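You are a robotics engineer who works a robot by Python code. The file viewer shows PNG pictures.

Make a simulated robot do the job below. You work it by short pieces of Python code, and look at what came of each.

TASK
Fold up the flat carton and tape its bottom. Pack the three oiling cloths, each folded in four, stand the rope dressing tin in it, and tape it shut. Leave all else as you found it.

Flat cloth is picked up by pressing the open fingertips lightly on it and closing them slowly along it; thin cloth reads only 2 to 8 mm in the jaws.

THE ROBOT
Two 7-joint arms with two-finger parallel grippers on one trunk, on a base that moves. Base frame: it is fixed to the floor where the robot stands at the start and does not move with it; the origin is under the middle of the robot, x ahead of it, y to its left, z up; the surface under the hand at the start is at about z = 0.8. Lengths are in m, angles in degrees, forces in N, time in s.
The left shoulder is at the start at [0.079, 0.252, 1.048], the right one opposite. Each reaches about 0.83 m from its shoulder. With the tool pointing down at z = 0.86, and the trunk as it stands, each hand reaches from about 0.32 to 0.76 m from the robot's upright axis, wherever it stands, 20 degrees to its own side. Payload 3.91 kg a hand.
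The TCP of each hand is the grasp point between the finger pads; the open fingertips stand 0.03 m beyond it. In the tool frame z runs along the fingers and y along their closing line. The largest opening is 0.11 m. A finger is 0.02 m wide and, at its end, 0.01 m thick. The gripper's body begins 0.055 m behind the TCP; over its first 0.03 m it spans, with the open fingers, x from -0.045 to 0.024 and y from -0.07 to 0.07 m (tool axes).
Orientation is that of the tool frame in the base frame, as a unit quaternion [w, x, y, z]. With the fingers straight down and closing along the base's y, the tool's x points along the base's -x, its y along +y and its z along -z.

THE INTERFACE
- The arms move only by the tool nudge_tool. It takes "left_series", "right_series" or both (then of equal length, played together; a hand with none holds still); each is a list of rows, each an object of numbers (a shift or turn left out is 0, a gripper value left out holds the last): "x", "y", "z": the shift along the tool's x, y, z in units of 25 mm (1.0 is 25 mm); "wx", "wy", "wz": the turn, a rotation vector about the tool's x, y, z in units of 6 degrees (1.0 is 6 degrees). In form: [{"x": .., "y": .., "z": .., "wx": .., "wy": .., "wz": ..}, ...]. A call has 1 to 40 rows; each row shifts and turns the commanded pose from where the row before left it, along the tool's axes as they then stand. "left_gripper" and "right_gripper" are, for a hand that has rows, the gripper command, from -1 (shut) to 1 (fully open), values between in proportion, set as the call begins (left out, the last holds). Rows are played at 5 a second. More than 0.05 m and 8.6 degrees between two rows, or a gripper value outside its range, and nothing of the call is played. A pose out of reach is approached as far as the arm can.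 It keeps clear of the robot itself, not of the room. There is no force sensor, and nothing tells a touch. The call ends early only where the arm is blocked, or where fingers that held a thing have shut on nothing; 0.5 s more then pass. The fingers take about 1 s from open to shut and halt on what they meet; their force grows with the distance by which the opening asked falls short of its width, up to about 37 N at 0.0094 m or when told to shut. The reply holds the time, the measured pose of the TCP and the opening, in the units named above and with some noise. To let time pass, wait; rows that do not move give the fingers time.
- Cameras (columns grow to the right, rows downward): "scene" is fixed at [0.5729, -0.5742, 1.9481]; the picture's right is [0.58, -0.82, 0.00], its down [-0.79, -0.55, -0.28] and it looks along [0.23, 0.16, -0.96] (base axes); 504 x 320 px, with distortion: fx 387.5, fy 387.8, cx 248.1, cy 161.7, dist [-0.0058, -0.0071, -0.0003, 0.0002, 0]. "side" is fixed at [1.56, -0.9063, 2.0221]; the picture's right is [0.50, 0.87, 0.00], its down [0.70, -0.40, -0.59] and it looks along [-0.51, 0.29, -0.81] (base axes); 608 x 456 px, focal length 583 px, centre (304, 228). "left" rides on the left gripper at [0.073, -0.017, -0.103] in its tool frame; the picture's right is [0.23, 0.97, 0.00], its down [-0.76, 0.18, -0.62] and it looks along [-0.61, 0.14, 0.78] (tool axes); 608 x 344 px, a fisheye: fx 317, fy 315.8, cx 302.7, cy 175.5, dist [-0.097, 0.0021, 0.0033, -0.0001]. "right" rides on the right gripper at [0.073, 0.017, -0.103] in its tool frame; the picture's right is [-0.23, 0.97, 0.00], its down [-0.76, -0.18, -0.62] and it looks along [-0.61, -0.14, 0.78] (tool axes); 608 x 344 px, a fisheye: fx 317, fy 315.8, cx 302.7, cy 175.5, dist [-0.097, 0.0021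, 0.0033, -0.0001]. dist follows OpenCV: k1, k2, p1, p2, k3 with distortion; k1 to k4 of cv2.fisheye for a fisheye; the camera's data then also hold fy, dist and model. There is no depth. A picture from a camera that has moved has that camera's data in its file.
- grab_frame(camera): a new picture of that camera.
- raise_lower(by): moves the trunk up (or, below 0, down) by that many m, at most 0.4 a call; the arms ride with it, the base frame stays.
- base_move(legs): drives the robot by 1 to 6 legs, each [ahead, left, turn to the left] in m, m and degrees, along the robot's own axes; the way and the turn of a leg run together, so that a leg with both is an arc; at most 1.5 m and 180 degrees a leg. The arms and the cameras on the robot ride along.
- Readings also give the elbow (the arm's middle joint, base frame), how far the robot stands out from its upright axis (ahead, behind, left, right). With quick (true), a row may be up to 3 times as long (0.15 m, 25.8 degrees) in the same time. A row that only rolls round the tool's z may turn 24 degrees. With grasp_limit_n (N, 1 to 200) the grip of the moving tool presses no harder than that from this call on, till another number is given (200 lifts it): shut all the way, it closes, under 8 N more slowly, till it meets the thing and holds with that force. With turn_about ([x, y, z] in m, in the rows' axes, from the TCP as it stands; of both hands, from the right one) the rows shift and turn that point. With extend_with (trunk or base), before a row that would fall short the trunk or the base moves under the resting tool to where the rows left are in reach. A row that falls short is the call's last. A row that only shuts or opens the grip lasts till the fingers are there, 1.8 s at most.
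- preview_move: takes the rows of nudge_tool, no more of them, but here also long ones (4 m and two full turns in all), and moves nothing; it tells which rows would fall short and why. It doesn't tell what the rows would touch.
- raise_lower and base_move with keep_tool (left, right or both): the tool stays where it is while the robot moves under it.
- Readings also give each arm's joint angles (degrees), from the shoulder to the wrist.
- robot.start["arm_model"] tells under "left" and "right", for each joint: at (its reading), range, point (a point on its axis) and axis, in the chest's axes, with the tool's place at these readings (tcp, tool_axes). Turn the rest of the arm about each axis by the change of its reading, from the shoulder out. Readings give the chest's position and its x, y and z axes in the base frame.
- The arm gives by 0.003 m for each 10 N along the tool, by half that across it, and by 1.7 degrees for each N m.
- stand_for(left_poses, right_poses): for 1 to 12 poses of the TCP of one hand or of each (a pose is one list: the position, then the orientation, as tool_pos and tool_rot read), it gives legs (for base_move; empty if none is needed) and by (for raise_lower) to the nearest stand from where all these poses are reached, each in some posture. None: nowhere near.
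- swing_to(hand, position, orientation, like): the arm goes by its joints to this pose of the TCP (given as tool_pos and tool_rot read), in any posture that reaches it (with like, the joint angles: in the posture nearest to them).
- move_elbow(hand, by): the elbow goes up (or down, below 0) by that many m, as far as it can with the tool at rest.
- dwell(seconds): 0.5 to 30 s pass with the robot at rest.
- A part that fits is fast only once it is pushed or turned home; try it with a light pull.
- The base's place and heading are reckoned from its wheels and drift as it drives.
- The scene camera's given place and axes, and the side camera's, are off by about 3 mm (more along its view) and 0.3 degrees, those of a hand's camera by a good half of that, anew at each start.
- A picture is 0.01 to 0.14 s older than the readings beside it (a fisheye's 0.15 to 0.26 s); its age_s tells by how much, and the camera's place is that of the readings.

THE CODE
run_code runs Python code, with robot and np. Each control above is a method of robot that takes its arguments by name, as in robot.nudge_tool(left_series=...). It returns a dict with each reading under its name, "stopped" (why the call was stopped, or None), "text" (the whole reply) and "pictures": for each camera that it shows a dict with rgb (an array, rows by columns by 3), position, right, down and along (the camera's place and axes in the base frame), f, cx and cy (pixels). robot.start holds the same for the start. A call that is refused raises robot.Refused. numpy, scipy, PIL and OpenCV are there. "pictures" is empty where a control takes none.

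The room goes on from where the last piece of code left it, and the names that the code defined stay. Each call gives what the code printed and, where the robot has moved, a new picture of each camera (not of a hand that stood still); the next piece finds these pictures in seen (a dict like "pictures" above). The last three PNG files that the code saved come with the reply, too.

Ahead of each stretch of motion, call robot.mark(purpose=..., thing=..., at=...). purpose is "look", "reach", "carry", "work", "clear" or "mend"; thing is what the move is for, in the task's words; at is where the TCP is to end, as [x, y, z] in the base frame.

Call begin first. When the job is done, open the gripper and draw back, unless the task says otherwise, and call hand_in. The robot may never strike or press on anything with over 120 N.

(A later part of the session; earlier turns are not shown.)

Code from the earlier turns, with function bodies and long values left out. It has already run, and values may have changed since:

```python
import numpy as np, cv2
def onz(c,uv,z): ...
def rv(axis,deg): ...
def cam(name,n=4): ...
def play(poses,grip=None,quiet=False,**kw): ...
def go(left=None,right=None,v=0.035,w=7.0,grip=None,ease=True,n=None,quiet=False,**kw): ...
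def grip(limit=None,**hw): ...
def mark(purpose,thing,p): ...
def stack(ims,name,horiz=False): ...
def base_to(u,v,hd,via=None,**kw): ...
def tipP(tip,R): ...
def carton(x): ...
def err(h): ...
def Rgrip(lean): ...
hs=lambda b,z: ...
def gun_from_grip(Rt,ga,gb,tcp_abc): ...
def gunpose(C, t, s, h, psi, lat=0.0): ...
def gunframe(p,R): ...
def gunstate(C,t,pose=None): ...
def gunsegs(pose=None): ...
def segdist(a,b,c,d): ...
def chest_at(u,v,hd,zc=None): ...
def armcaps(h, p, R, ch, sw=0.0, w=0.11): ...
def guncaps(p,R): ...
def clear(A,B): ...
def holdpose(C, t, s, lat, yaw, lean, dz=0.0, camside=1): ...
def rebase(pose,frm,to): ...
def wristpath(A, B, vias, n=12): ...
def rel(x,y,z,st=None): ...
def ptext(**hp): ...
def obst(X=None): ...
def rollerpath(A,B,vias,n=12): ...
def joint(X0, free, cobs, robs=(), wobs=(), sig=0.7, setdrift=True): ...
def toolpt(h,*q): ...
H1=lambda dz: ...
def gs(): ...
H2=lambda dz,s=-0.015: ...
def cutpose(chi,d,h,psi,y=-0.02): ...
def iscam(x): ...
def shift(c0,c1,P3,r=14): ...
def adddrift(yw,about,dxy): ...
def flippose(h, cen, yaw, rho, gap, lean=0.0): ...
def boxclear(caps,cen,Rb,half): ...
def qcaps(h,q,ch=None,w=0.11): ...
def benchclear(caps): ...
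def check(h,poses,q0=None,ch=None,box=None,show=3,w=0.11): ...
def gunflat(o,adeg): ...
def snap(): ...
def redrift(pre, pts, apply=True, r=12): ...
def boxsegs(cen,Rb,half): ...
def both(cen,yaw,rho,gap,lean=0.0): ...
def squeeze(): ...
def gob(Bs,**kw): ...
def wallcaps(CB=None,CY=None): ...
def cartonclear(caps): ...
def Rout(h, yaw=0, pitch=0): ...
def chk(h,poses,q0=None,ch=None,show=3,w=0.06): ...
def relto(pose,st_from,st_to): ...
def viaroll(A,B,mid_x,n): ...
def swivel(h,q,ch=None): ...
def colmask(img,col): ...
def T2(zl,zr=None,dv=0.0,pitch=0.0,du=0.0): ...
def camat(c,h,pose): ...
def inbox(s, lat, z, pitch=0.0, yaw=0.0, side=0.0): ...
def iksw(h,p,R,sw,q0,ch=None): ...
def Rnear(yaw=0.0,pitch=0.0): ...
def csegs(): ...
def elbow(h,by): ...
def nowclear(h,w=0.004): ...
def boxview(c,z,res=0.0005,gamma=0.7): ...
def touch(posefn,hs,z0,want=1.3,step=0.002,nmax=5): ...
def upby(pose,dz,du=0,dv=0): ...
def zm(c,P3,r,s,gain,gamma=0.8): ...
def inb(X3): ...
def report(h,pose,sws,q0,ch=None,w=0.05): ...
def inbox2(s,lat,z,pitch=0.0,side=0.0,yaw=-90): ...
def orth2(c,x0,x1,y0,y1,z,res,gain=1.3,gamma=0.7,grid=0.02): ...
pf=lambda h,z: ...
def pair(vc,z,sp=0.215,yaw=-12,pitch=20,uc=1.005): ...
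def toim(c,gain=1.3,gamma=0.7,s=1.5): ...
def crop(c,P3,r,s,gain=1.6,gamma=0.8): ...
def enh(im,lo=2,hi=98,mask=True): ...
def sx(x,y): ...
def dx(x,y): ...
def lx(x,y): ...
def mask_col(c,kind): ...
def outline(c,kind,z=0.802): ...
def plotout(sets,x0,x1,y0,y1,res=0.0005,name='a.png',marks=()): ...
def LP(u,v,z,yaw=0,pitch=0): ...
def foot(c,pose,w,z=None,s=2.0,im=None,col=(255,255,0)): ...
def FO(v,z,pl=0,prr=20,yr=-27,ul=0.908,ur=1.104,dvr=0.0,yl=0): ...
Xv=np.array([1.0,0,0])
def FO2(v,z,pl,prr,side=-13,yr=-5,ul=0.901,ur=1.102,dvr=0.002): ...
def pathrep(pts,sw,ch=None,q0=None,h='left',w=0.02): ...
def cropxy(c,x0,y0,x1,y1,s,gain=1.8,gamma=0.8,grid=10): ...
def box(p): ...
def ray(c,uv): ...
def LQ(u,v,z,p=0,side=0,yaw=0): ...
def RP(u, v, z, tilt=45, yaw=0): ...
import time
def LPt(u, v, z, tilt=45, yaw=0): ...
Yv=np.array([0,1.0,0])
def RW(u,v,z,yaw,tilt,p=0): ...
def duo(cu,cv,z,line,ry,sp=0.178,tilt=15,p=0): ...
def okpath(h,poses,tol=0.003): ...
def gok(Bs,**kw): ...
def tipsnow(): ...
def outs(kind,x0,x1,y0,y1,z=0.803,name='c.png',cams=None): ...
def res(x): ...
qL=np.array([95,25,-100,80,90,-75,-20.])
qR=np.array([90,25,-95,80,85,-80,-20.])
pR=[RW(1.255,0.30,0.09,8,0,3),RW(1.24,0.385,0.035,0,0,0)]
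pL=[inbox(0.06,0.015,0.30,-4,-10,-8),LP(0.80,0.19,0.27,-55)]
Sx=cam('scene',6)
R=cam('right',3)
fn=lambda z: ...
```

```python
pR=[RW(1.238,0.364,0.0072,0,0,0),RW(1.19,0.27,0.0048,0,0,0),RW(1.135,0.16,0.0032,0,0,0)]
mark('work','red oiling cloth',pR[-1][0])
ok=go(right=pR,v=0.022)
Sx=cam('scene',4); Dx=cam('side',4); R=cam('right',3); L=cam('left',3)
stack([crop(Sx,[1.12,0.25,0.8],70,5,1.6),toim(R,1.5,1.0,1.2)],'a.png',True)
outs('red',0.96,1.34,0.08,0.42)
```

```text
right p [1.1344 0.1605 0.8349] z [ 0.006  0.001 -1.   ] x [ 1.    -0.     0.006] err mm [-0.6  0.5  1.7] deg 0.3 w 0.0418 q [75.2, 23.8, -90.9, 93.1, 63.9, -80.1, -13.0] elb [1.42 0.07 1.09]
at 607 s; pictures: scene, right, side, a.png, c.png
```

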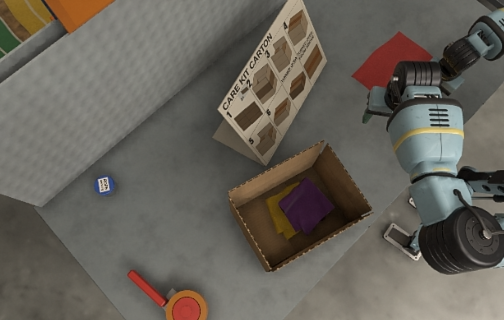

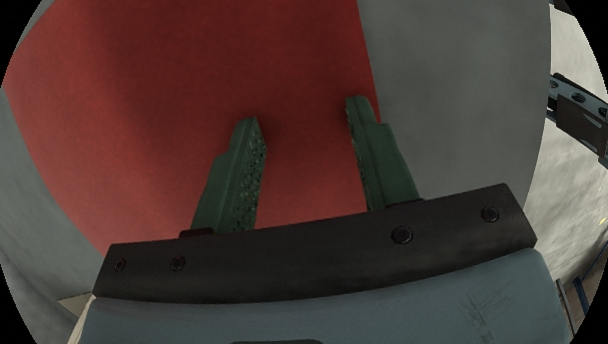

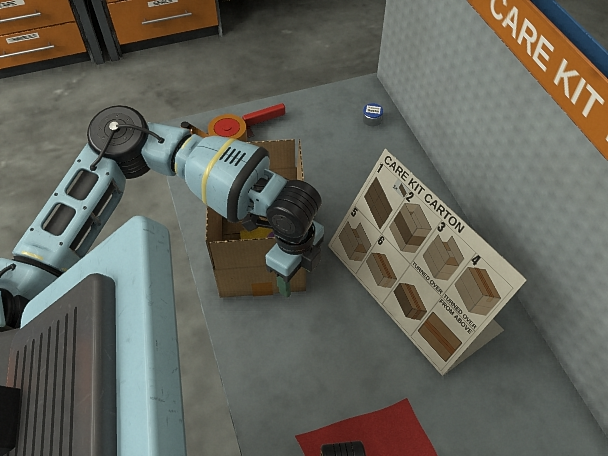

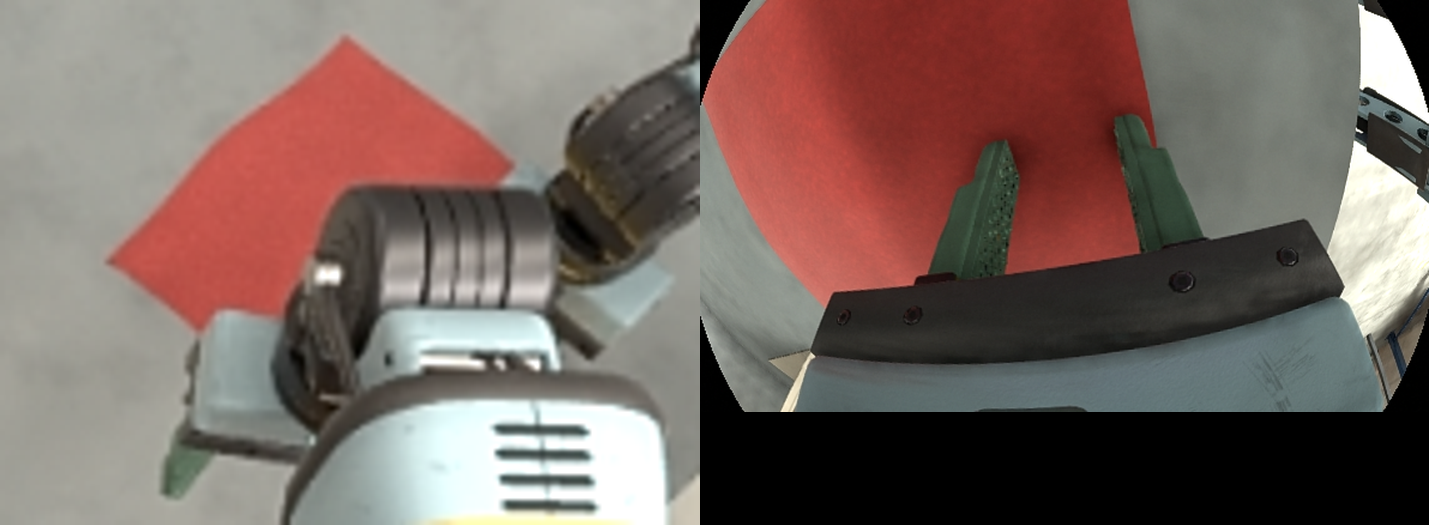

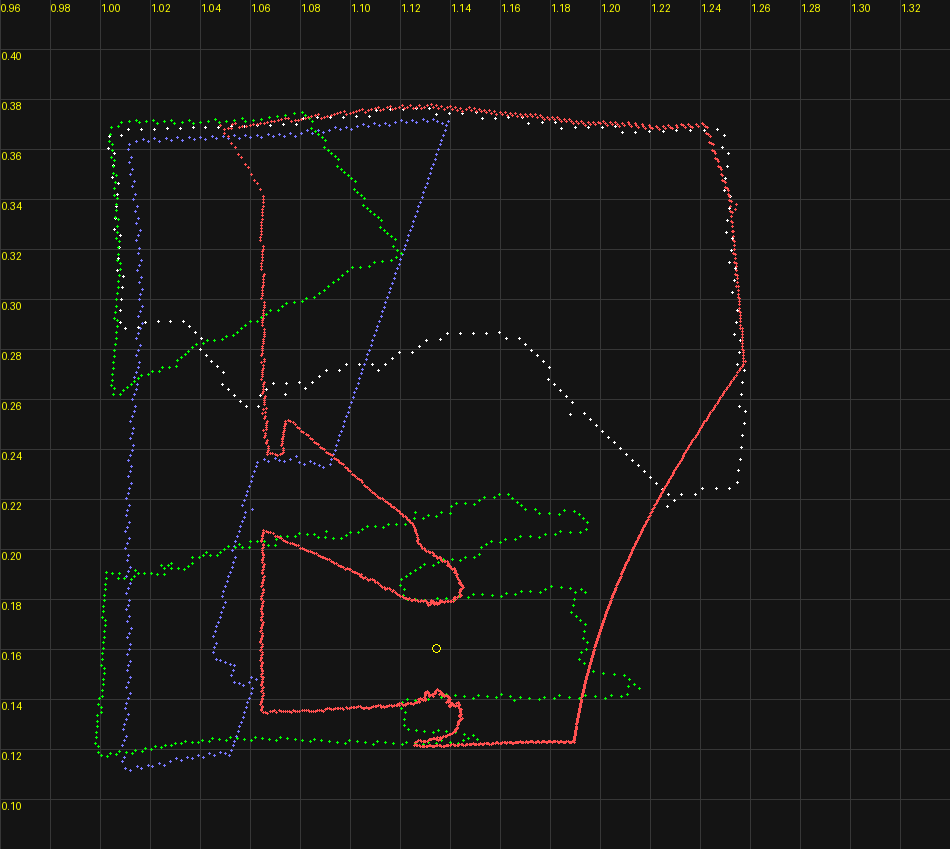

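```python
PL=np.array([1.027,0.245,0.8]); PR=np.array([1.231,0.246,0.8])
A={'left':LP(0.92,0.22,0.16,-75),'right':RW(1.165,0.19,0.045,0,0,0)}
mark('reach','red oiling cloth',T2(0.003)['left'][0])
play({'right':[RW(1.135,0.16,0.02,0,0,0)]},quiet=True)
ok=gok([A,T2(0.05,0.04)],v=0.035,grip={'left':0.06,'right':0.06})
Sx=cam('scene',3); Dx=cam('side',3); R=cam('right',3); L=cam('left',3)
a=foot(L,T2(0.003)['left'],0.06,s=1.5,im=toim(L,1.2,1.0,1.5)); b=foot(R,T2(0.003)['right'],0.06,s=1.5,im=toim(R,1.5,1.0,1.5))
stack([a,b],'b.png')
outs('red',0.96,1.34,0.08,0.42,0.805)
```

```text
left p [1.027  0.2471 0.8809] z [ 0.006  0.003 -1.   ] x [-1.    -0.01  -0.006] err mm [-0.   2.1  0.9] deg 0.5 w 0.06 q [96.5, 4.2, -113.0, 64.7, 94.6, -65.9, -33.8] elb [0.81 0.06 1.19]
right p [1.2306 0.2453 0.8714] z [ 0.004 -0.002 -1.   ] x [ 1.    -0.002  0.004] err mm [-0.4 -0.7  1.4] deg 0.5 w 0.0597 q [80.2, 33.2, -87.1, 85.1, 71.9, -79.3, -31.6] elb [1.47 0.06 1.13]
at 611 s; pictures: scene, right, left, side, b.png, c.png
```

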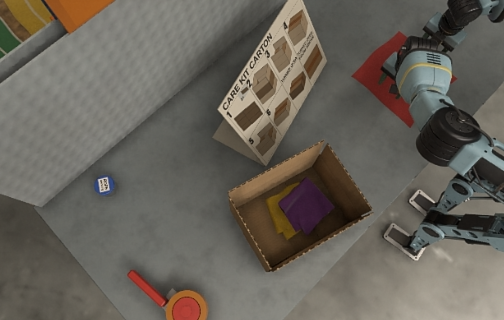

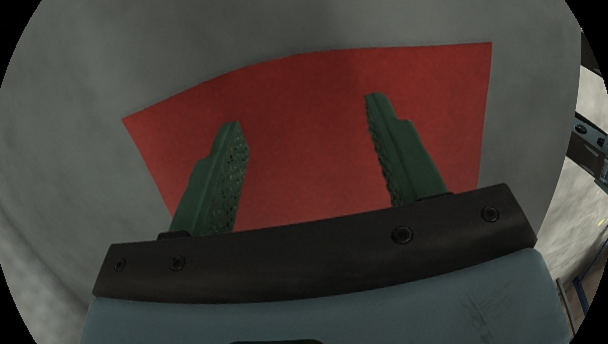

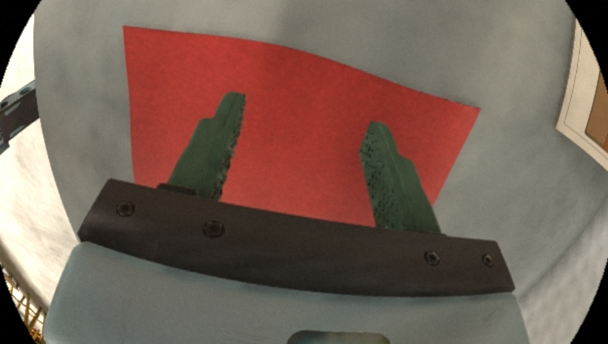

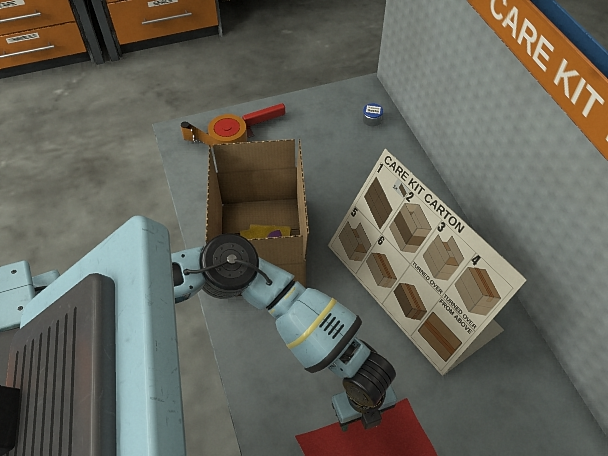

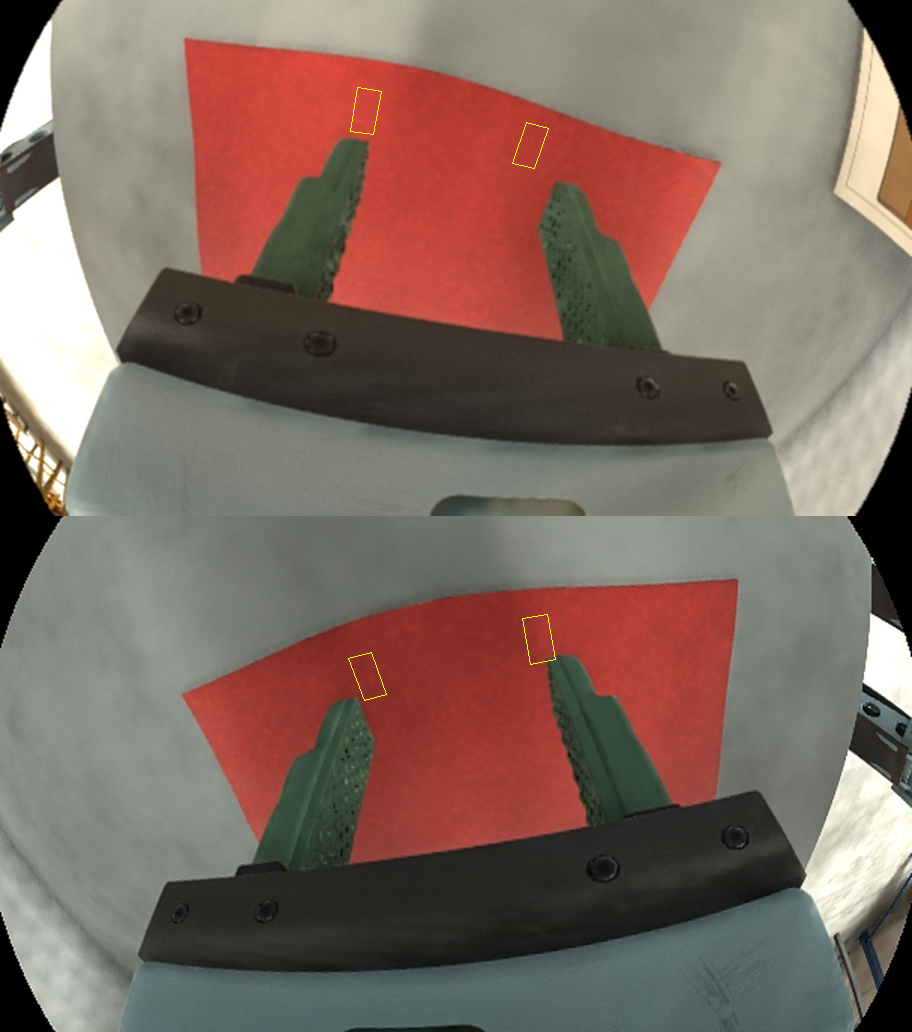

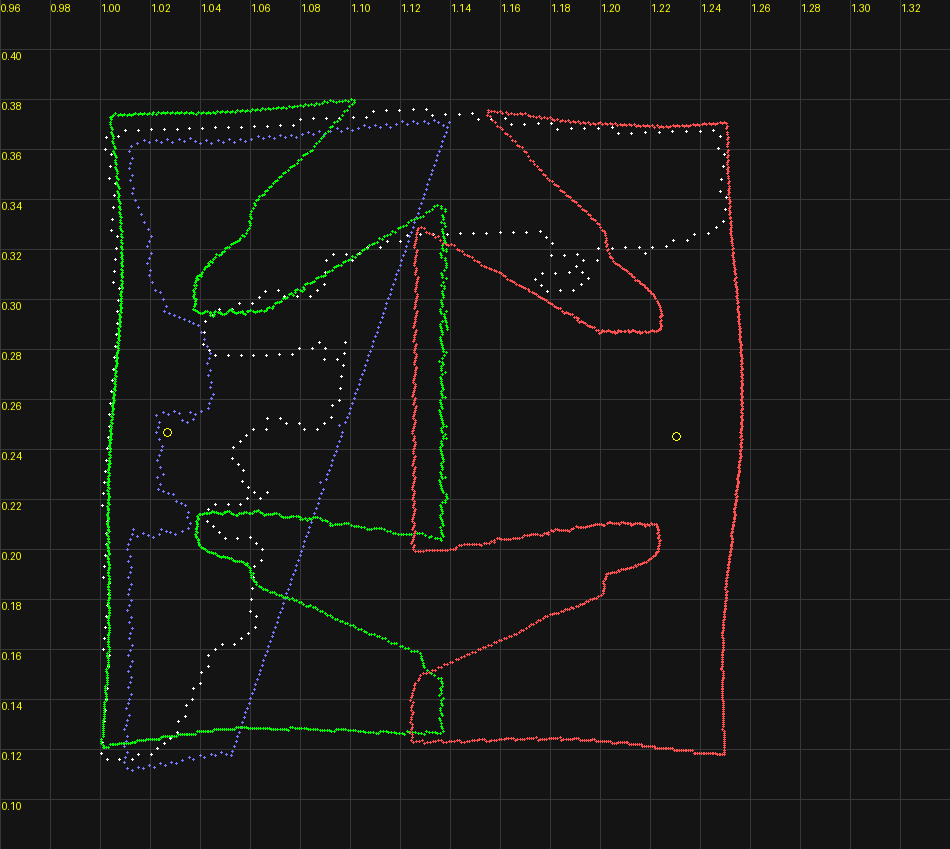

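```python
PL=np.array([1.029,0.247,0.8]); PR=np.array([1.231,0.2455,0.8])
gob([T2(0.009,0.009)],v=0.018,quiet=True)
play({h:[p] for h,p in T2(0.004,0.0045).items()},quiet=True)
eL,eR=err('left')[2],err('right')[2]; print(eL,eR)
zl=0.004-max(0,2.3-eL)/1000; zr=0.0045-max(0,2.8-eR)/1000
if eL<1.6 or eR<2.0:
    play({h:[p] for h,p in T2(zl,zr).items()},quiet=True); print(err('left'),err('right'))
grip(7.5,left=0.0,right=0.0)
R=cam('right',3); L=cam('left',3)
stack([toim(L,1.2,1.0,1.5),toim(R,1.5,1.0,1.5)],'b.png')
```

```text
2.8000000000000247 2.3000000000000798
left p [1.0286 0.249  0.8368] z [ 0.003  0.006 -1.   ] x [-1.     0.002 -0.003] err mm [-0.4  2.   2.8] deg 0.5 w 0.0027 q [90.8, 1.6, -113.0, 57.6, 92.1, -63.7, -37.2] elb [0.83 0.06 1.16]
right p [1.2305 0.2452 0.8366] z [-0.     0.002 -1.   ] x [ 1.    -0.014 -0.   ] err mm [-0.5 -0.3  2.1] deg 0.4 w 0.0027 q [76.9, 31.6, -87.5, 81.2, 69.6, -76.0, -32.5] elb [1.46 0.06 1.11]
at 617 s; pictures: scene, right, left, side, b.png
```

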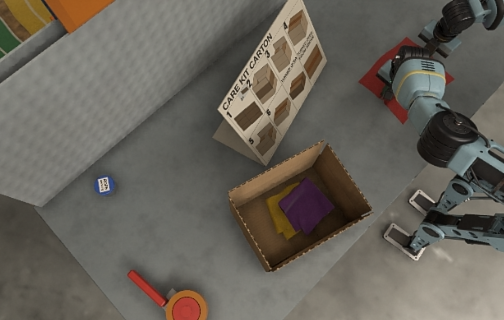

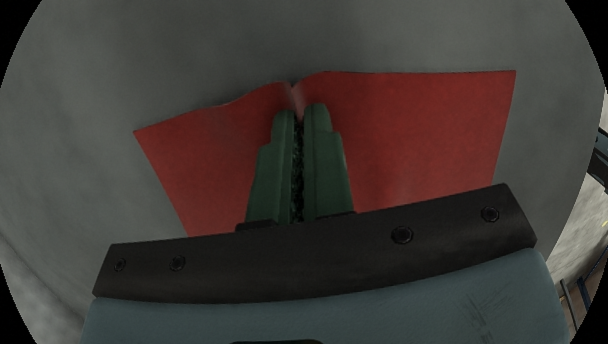

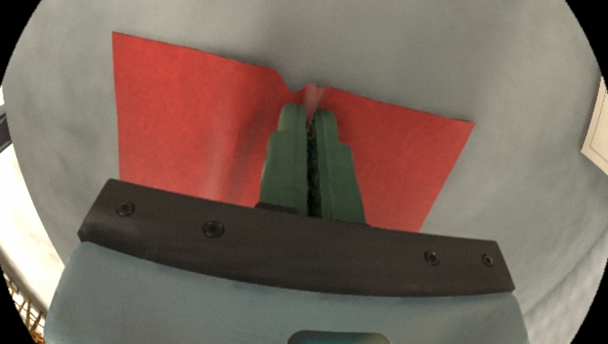

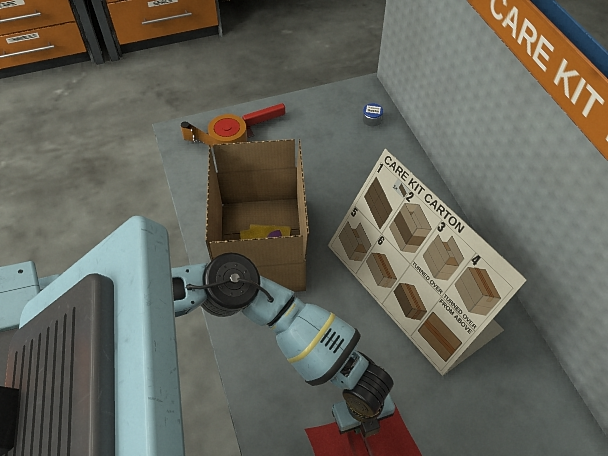

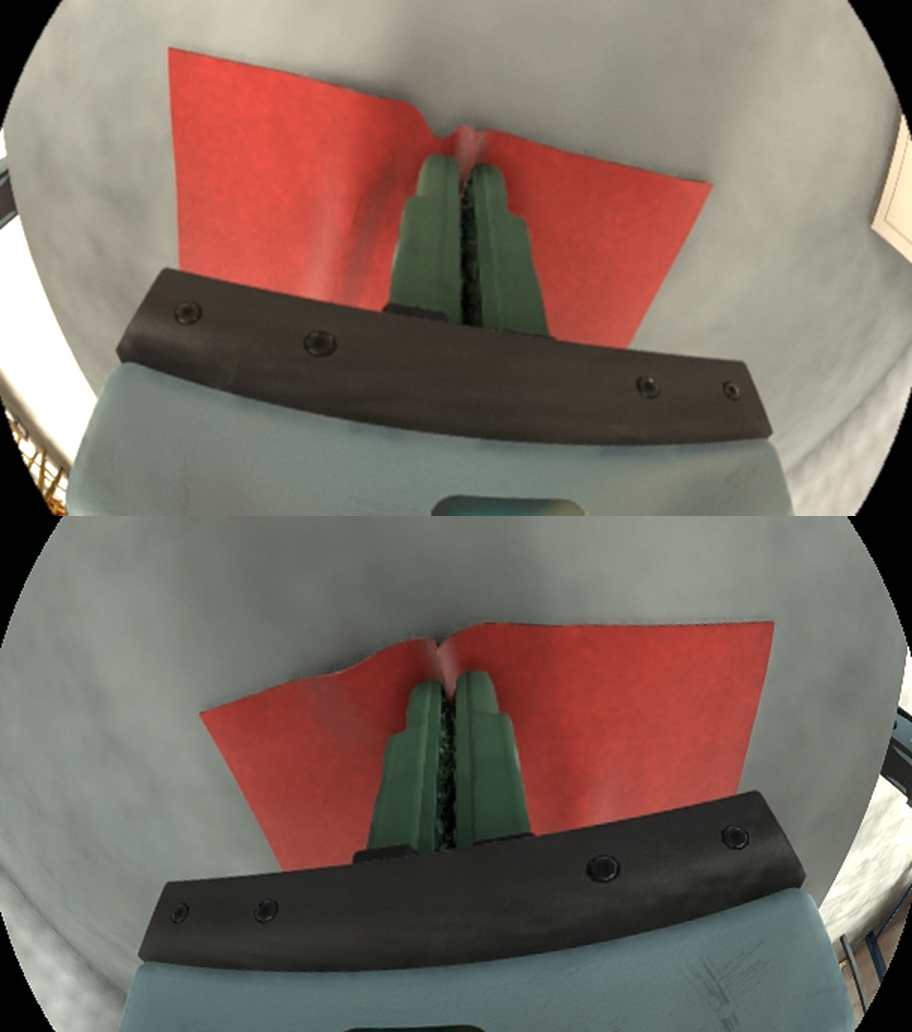

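```python
for c,pp in ((L,[(113,32),(473,122)]),(R,[(515,70),(134,131)])):
    print([np.round(onz(c,p,0.806),3) for p in pp])
print(tipsnow())
mark('work','red oiling cloth',[1.01,0.21,0.85])
A=T2(0.06); B=T2(0.135,dv=-0.02,du=-0.015)
PL=np.array([0.919,0.162,0.8]); PR=np.array([1.121,0.162,0.8])
C_=T2(0.135,dv=-0.085)
ok=gok([A,B,C_],v=0.025,grasp_limit_n=200)
time.sleep(1.5)
Sx=cam('scene',2); Dx=cam('side',2); R=cam('right',2); L=cam('left',2)
stack([toim(L,1.2,1.0,1.5),toim(R,1.5,1.0,1.5)],'b.png')
stack([crop(Sx,[1.02,0.08,0.87],70,5,1.6),crop(Dx,[0.98,0.08,0.87],80,4.5,1.6)],'a.png',True)
```

```text
[array([0.993, 0.145, 0.806]), array([1.004, 0.339, 0.806])]
[array([1.243, 0.124, 0.806]), array([1.252, 0.336, 0.806])]
[array([1.0287, 0.2492, 0.8068]), array([1.2305, 0.2452, 0.8066])]
left p [0.9184 0.0786 0.9652] z [-0.     0.004 -1.   ] x [-1.     0.002  0.   ] err mm [-0.6  1.6  0.2] deg 0.3 w 0.0023 q [112.4, 34.7, -117.1, 121.8, 85.3, -67.4, -9.0] elb [0.64 0.   1.27]
right p [1.12   0.0763 0.9651] z [ 0.008  0.001 -1.   ] x [ 1.    -0.006  0.008] err mm [-1.  -0.7  0.1] deg 0.6 w 0.0023 q [84.4, 25.4, -86.5, 118.4, 73.4, -94.2, 7.4] elb [1.43 0.08 1.14]
at 622 s; pictures: scene, right, left, side, b.png, a.png
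```

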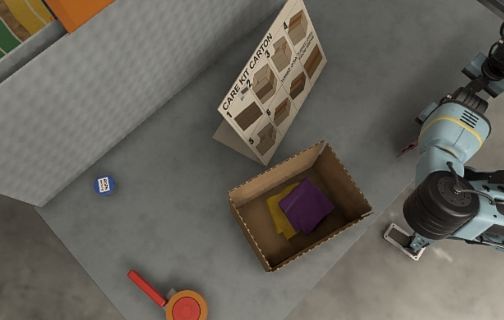

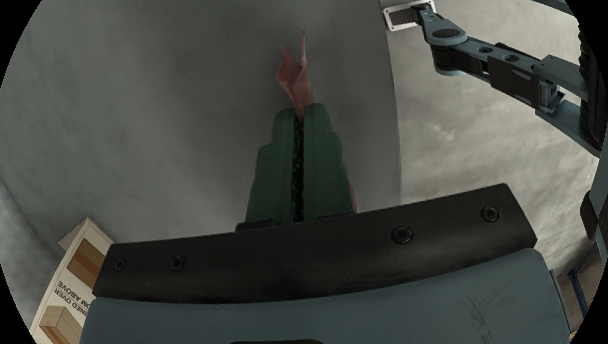

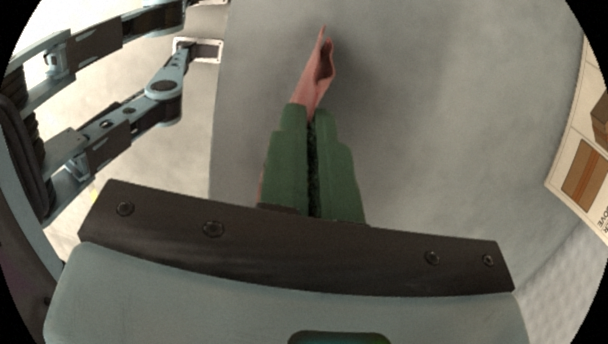

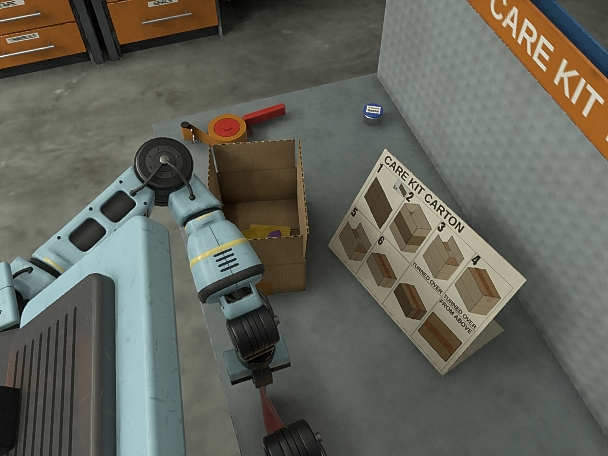

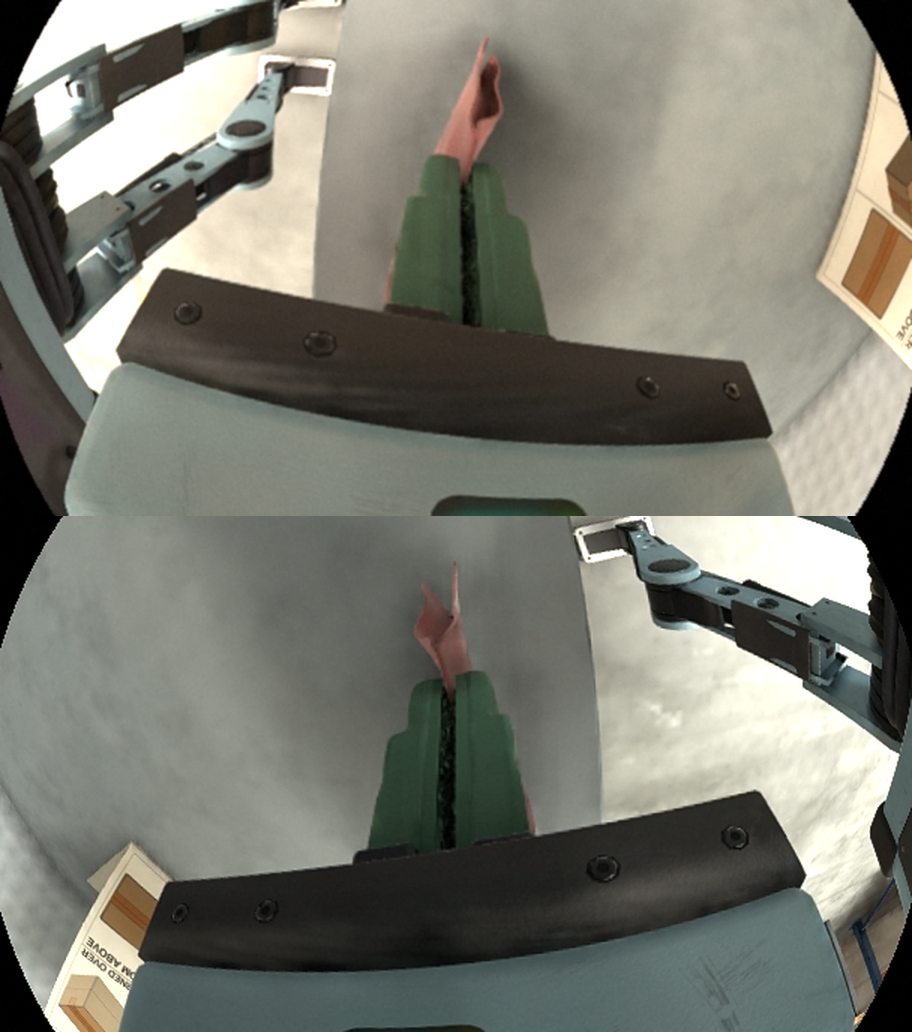

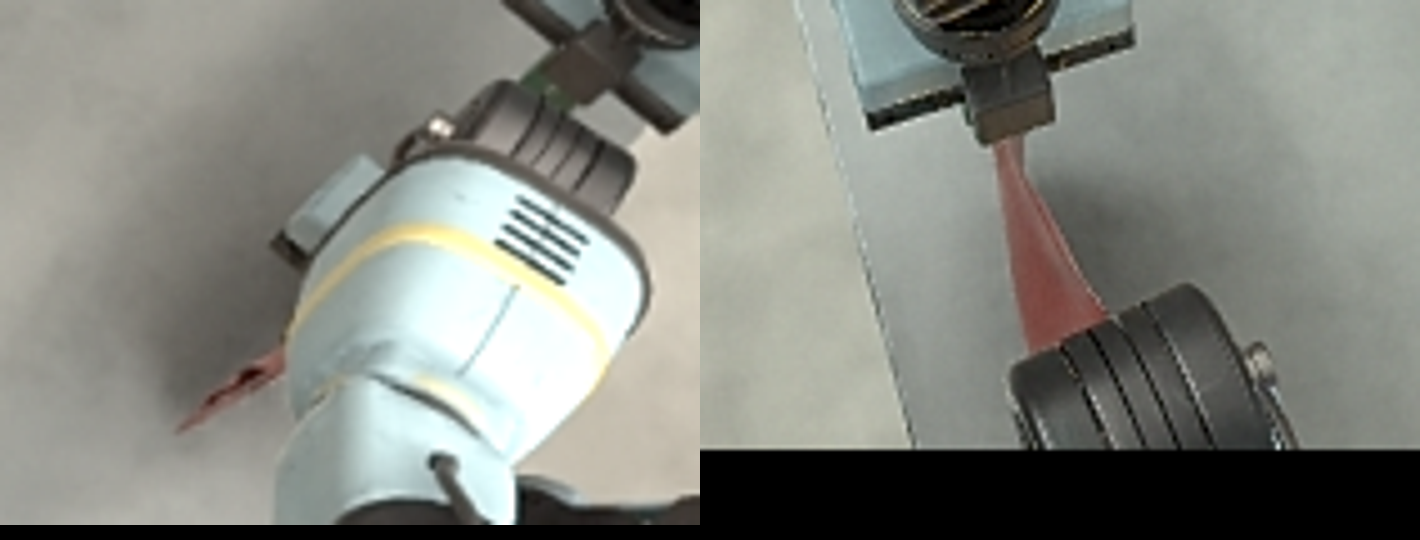

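```python
Bs=[T2(0.112,dv=-0.072,pitch=-1),T2(0.086,dv=-0.035,pitch=-6),T2(0.054,dv=0.005,pitch=-12),T2(0.031,dv=0.038,pitch=-17),T2(0.019,dv=0.058,pitch=-20)]
ok=gok(Bs,v=0.016)
Sx=cam('scene',2); Dx=cam('side',2); R=cam('right',2); L=cam('left',2)
stack([toim(L,1.2,1.0,1.5),toim(R,1.5,1.0,1.5)],'b.png')
stack([crop(Sx,[1.02,0.16,0.81],70,5,1.6),crop(Dx,[0.98,0.16,0.81],80,4.5,1.6)],'a.png',True)
```

```text
left p [0.9183 0.2315 0.8469] z [ 0.009 -0.339 -0.941] x [-1.    -0.003 -0.009] err mm [-0.7  1.2 -0.3] deg 0.5 w 0.0023 q [89.9, 9.3, -111.4, 48.6, 108.0, -80.6, -58.4] elb [0.78 0.05 1.16]
right p [1.1209 0.2295 0.8476] z [ 0.002 -0.34  -0.94 ] x [ 1.    -0.004  0.004] err mm [-0.1 -0.7  0.4] deg 0.3 w 0.0023 q [78.5, 8.7, -84.9, 52.7, 85.1, -89.9, -41.1] elb [1.33 0.08 1.11]
at 625 s; pictures: scene, right, left, side, b.png, a.png
```

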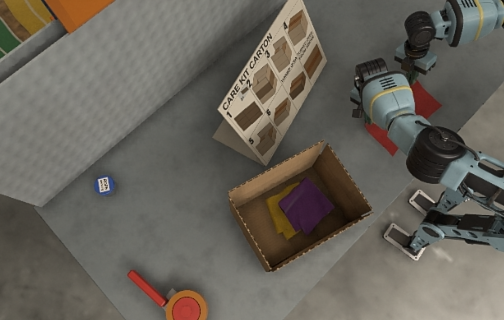

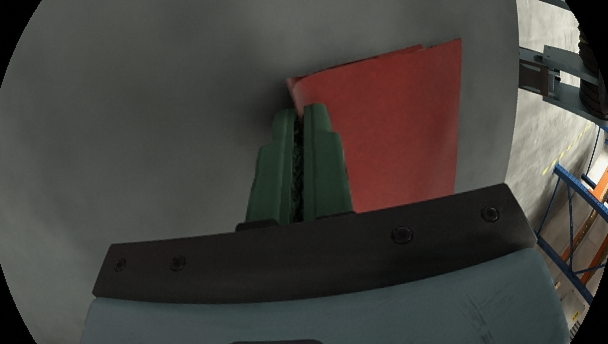

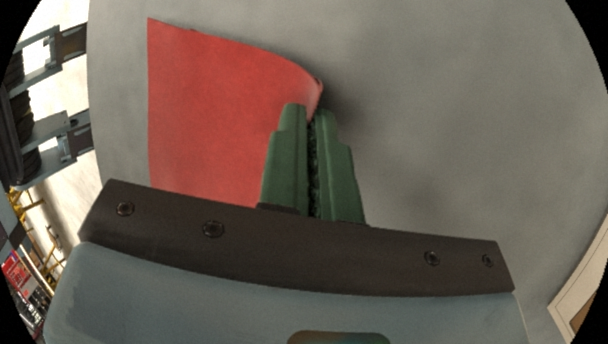

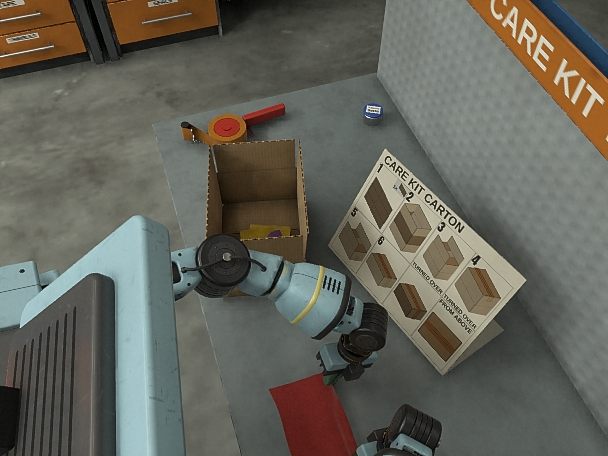

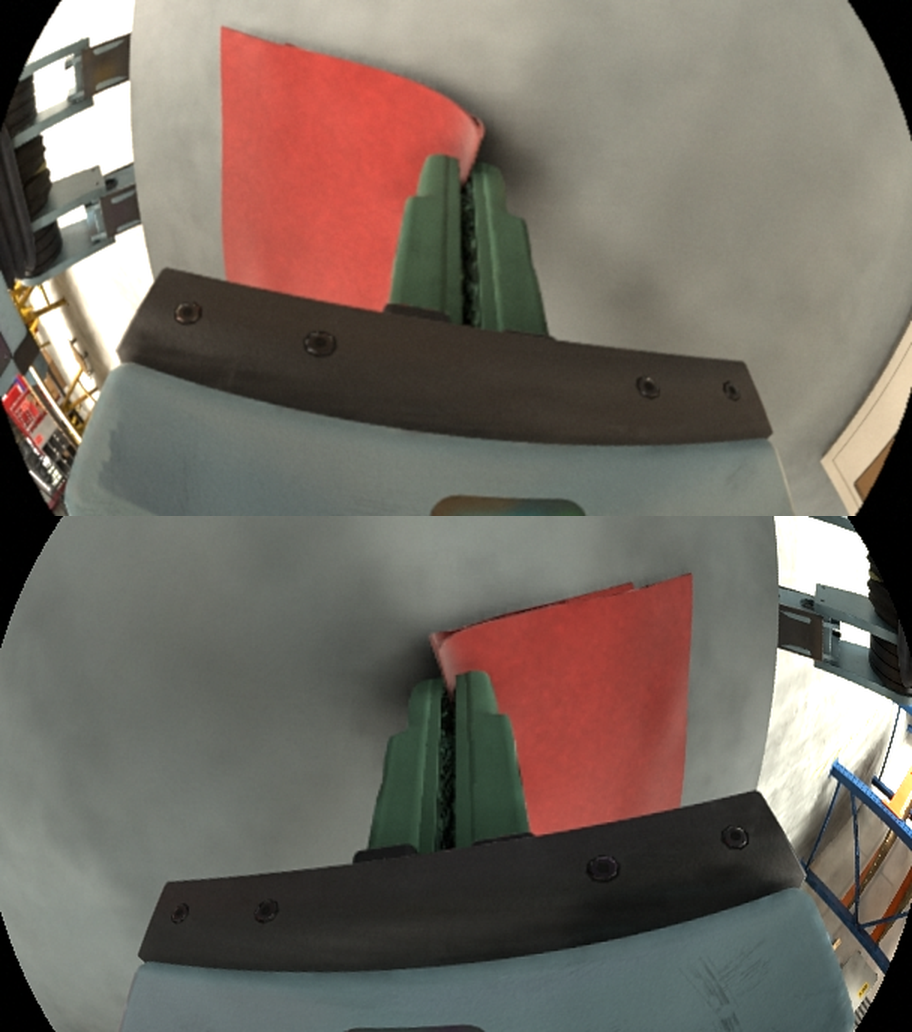

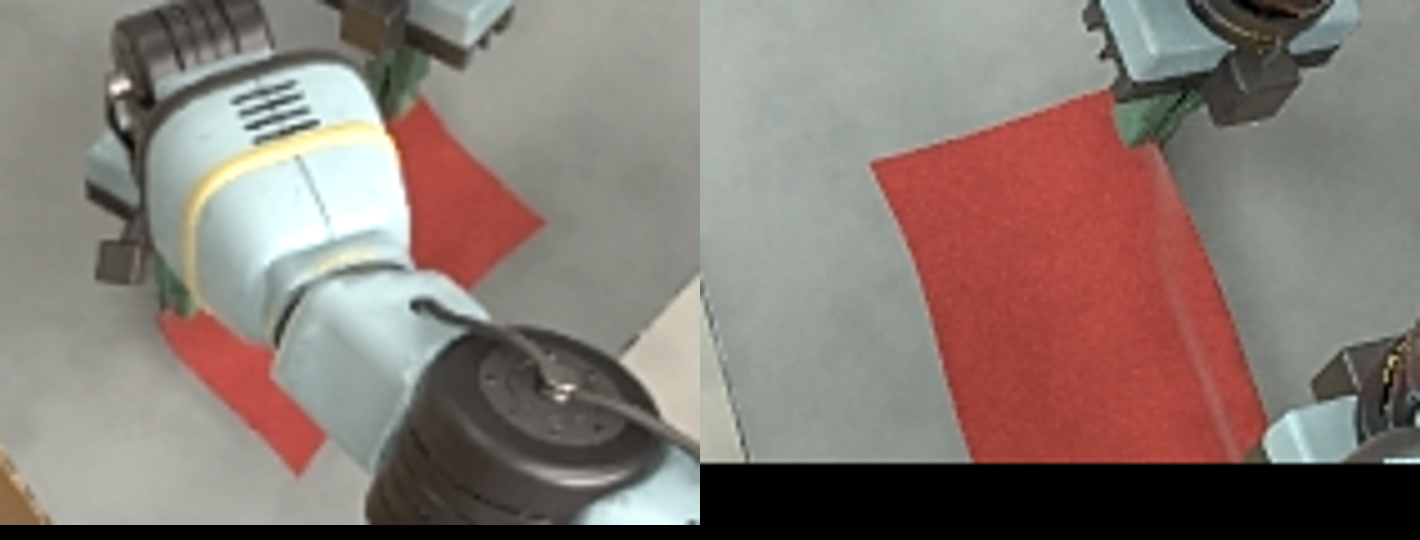

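```python
R=cam('right',8); L=cam('left',8)
stack([cropxy(L,130,0,340,110,5,1.2,1.0),cropxy(R,270,20,480,130,5,2.0,1.0)],'b.png')
for c,pp in ((L,[(148,18),(194,30),(323,82)]),(R,[(461,39),(422,45),(288,79)])):
    print([np.round(onz(c,p,0.806),3) for p in pp])
```

```text
[array([0.888, 0.1  , 0.806]), array([0.891, 0.142, 0.806]), array([0.9  , 0.223, 0.806])]
[array([1.137, 0.096, 0.806]), array([1.138, 0.133, 0.806]), array([1.141, 0.217, 0.806])]
at 625 s; pictures: b.png
```

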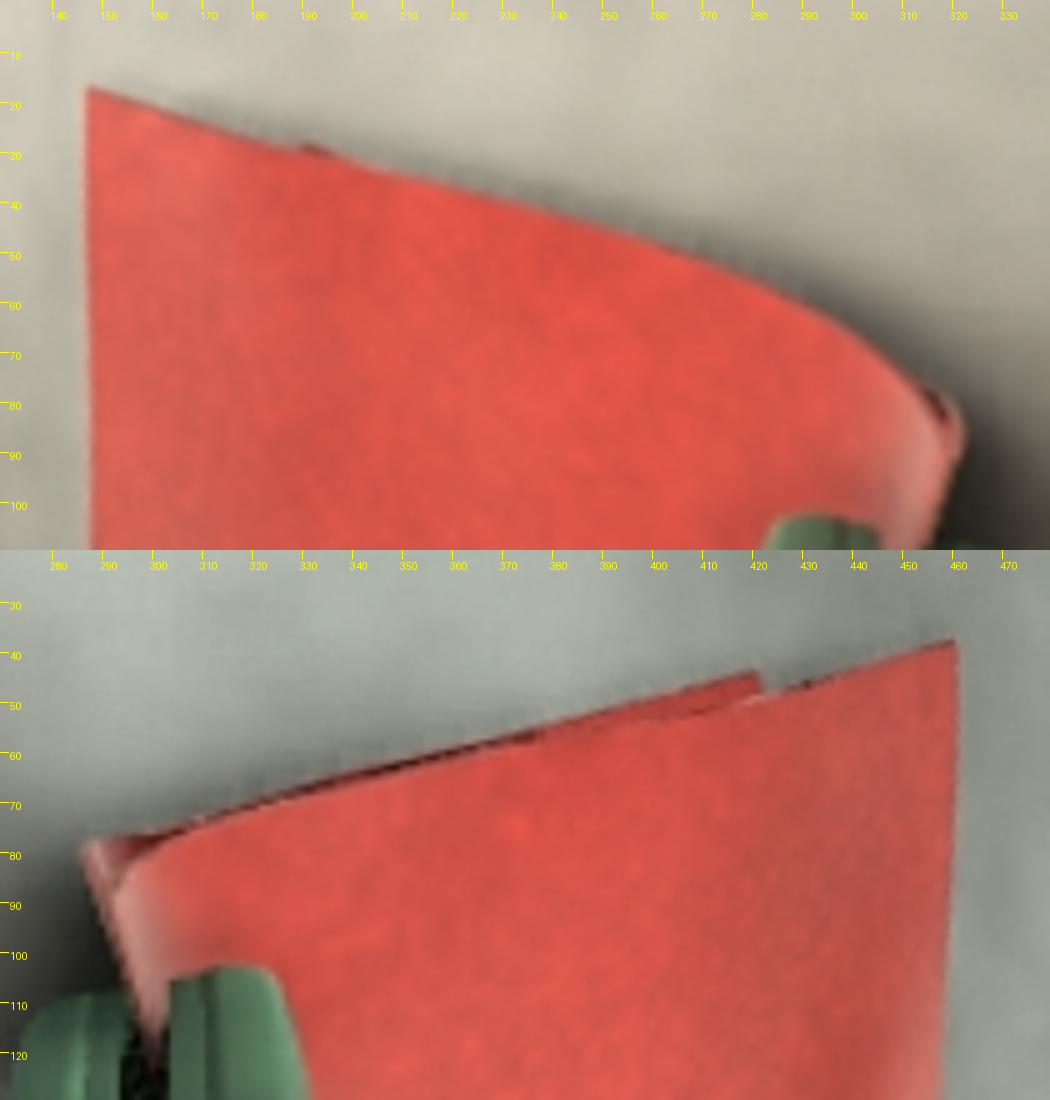

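```python
mark('clear','red oiling cloth',[0.92,0.24,0.88])
grip(200,left=0.028,right=0.028)
A=T2(0.045,dv=0.072,pitch=-16)
def DU(v,z,ul=0.926,ur=1.10,dvr=-0.004,p=0,tilt=0):
    return {'left':tipP(np.array([ul,v,0.8+z]),rv(Xv,p)@rv(Yv,-tilt)@Rnear(0,0)),'right':tipP(np.array([ur,v+dvr,0.8+z]),rv(Xv,p)@rv(Yv,tilt)@Rout('right',-90,0))}
B={'left':LP(0.915,0.19,0.07,-50),'right':RW(1.125,0.185,0.07,-40,0,0)}
C_=DU(0.125,0.045,0.922,1.11)
for h in ('left','right'): check(h,[x[h] for x in (A,B,C_,DU(0.112,0.003),DU(0.19,0.09))],show=1)
mark('mend','red oiling cloth',DU(0.112,0.003)['left'][0])
ok=gok([A],v=0.025,quiet=True)
ok=gok([B,C_],v=0.03,grip={'left':0.05,'right':0.05})
Sx=cam('scene',2); Dx=cam('side',2); R=cam('right',4); L=cam('left',4)
a=foot(L,DU(0.112,0.003)['left'],0.05,s=1.5,im=toim(L,1.0,1.0,1.5)); b=foot(R,DU(0.112,0.003)['right'],0.05,s=1.5,im=toim(R,1.5,1.0,1.5))
stack([a,b],'b.png')
outs('red',0.84,1.2,0.04,0.3,0.805)
```

```text
left p [0.9183 0.2316 0.8466] z [ 0.004 -0.342 -0.94 ] x [-1.    -0.004 -0.003] err mm [-0.7  1.3 -0.6] deg 0.3 w 0.0285 q [89.8, 9.1, -111.5, 48.2, 108.0, -80.9, -58.4] elb [0.78 0.05 1.16]
right p [1.121  0.2298 0.8472] z [ 0.002 -0.338 -0.941] x [ 1.    -0.004  0.004] err mm [ 0.  -0.5  0. ] deg 0.4 w 0.0285 q [78.4, 8.6, -84.9, 52.7, 85.1, -89.9, -41.1] elb [1.33 0.08 1.11]
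l 0 [  92.   12. -108.   54.  103.  -81.  -54.] card 0.131 bench 0.028  
l 1 [  99.   27. -111.   92.   85.  -68.   11.] card 0.187 bench 0.070  
l 2 [  94.   31. -110.  105.   76.  -69.   72.] card 0.277 bench 0.045  
l 3 [  86.   31. -108.  103.   69.  -68.   73.] card 0.271 bench 0.003  
l 4 [  95.   28. -103.   93.   83.  -75.   62.] card 0.233 bench 0.090  
r 0 [ 82.  11. -87.  58.  86. -88. -38.] card 0.190 bench 0.028  
r 1 [ 82.  23. -89.  93.  71. -85.  26.] card 0.286 bench 0.070  
r 2 [ 75.  23. -88. 103.  64. -87.  85.] card 0.327 bench 0.045  
r 3 [ 72.  20. -91.  99.  60. -83.  86.] card 0.321 bench 0.003  
r 4 [ 84.  19. -88.  91.  73. -86.  77.] card 0.282 bench 0.090  
left p [0.9213 0.1262 0.8752] z [ 0.005  0.006 -1.   ] x [ 0.002 -1.    -0.006] err mm [-0.7  1.2  0.2] deg 0.5 w 0.0505 q [104.0, 27.5, -122.9, 105.3, 81.4, -58.2, 75.0] elb [0.68 0.03 1.23]
right p [1.1092 0.121  0.8756] z [ 0.004  0.002 -1.   ] x [-0.006 -1.    -0.002] err mm [-0.8 -0.   0.6] deg 0.4 w 0.0505 q [72.3, 22.2, -84.2, 102.7, 61.1, -90.3, 84.4] elb [1.41 0.06 1.08]
at 630 s; pictures: scene, right, left, side, b.png, c.png
```

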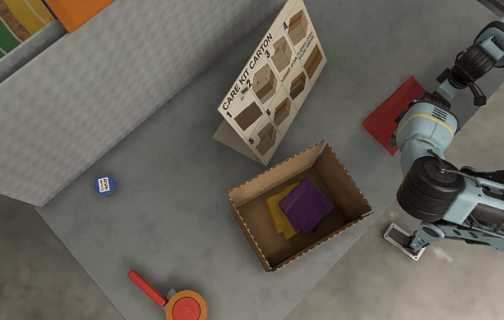

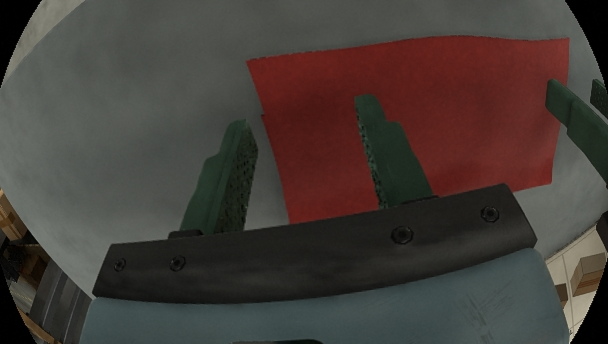

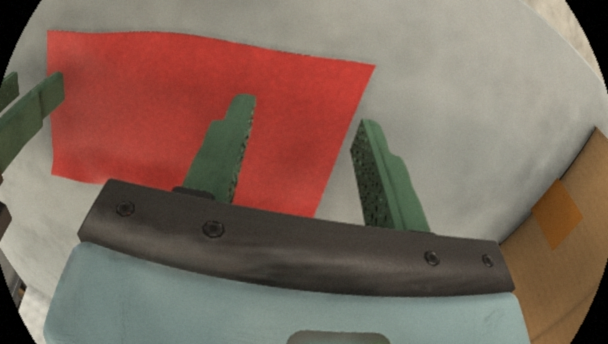

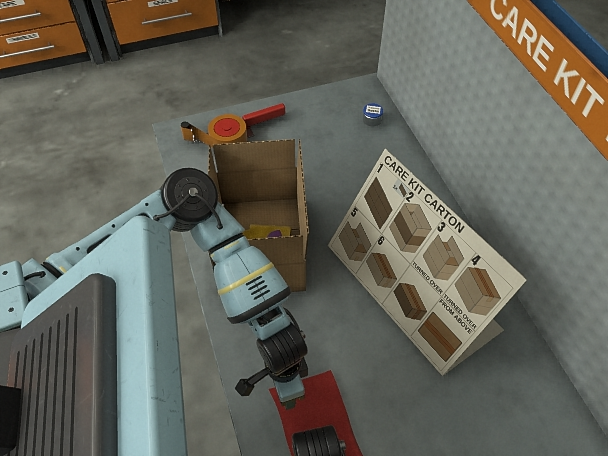

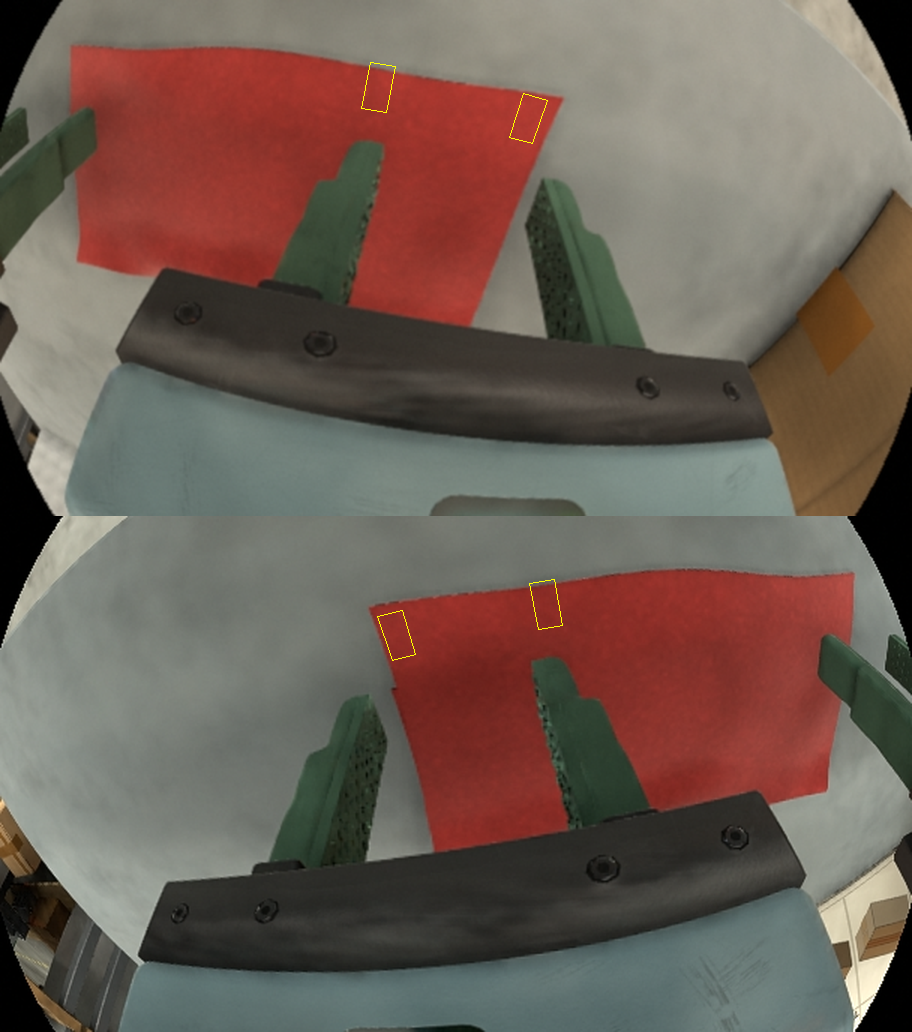

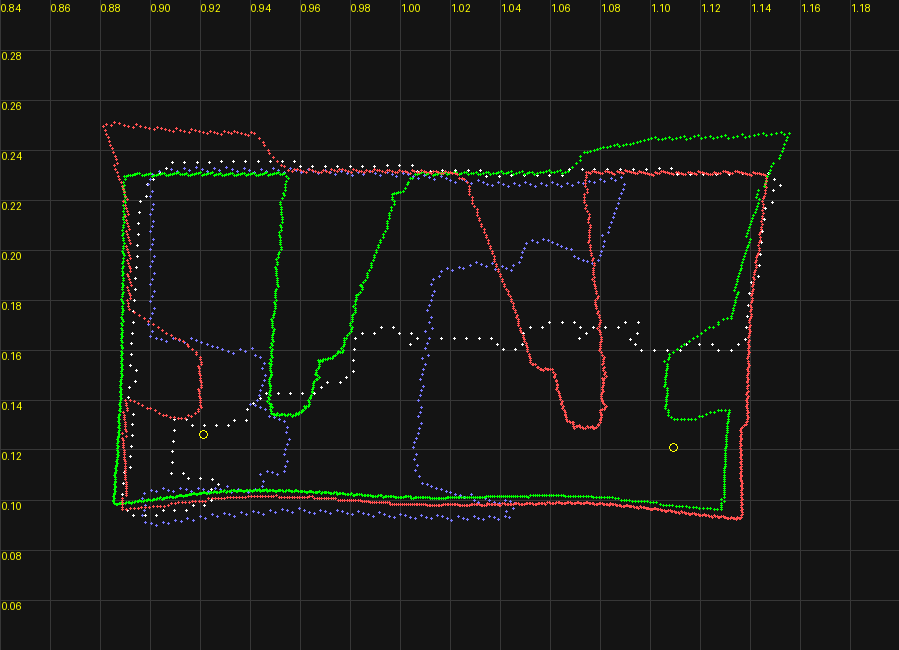

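```python
f2=lambda zl,zr: {'left':DU(0.116,zl,0.922,1.10,-0.005)['left'],'right':DU(0.116,zr,0.922,1.10,-0.005)['right']}
gob([f2(0.009,0.009)],v=0.018,quiet=True)
play({h:[p] for h,p in f2(0.003,0.003).items()},quiet=True)
eL,eR=err('left')[2],err('right')[2]; print(eL,eR)
if eL<1.3 or eR<1.3:
    play({h:[p] for h,p in f2(0.003-max(0,1.9-eL)/1000,0.003-max(0,1.9-eR)/1000).items()},quiet=True); print(err('left'),err('right'))
grip(7.5,left=0.0,right=0.0)
R=cam('right',3); L=cam('left',3)
stack([toim(L,1.0,1.0,1.5),toim(R,1.5,1.0,1.5)],'b.png')
```

```text
2.0000000000000018 1.6000000000000458
left p [0.922  0.1175 0.8348] z [ 0.004  0.005 -1.   ] x [ 0.001 -1.    -0.005] err mm [-0.   1.5  1.8] deg 0.3 w 0.0004 q [99.5, 25.8, -125.1, 102.5, 77.4, -55.1, 76.6] elb [0.69 0.03 1.2 ]
right p [1.0989 0.1108 0.8356] z [ 0.003 -0.003 -1.   ] x [-0.003 -1.     0.003] err mm [-1.1 -0.2  2.6] deg 0.3 w 0.003 q [68.5, 19.9, -86.3, 98.6, 57.3, -86.9, 83.9] elb [1.4  0.05 1.06]
at 637 s; pictures: scene, right, left, side, b.png
```

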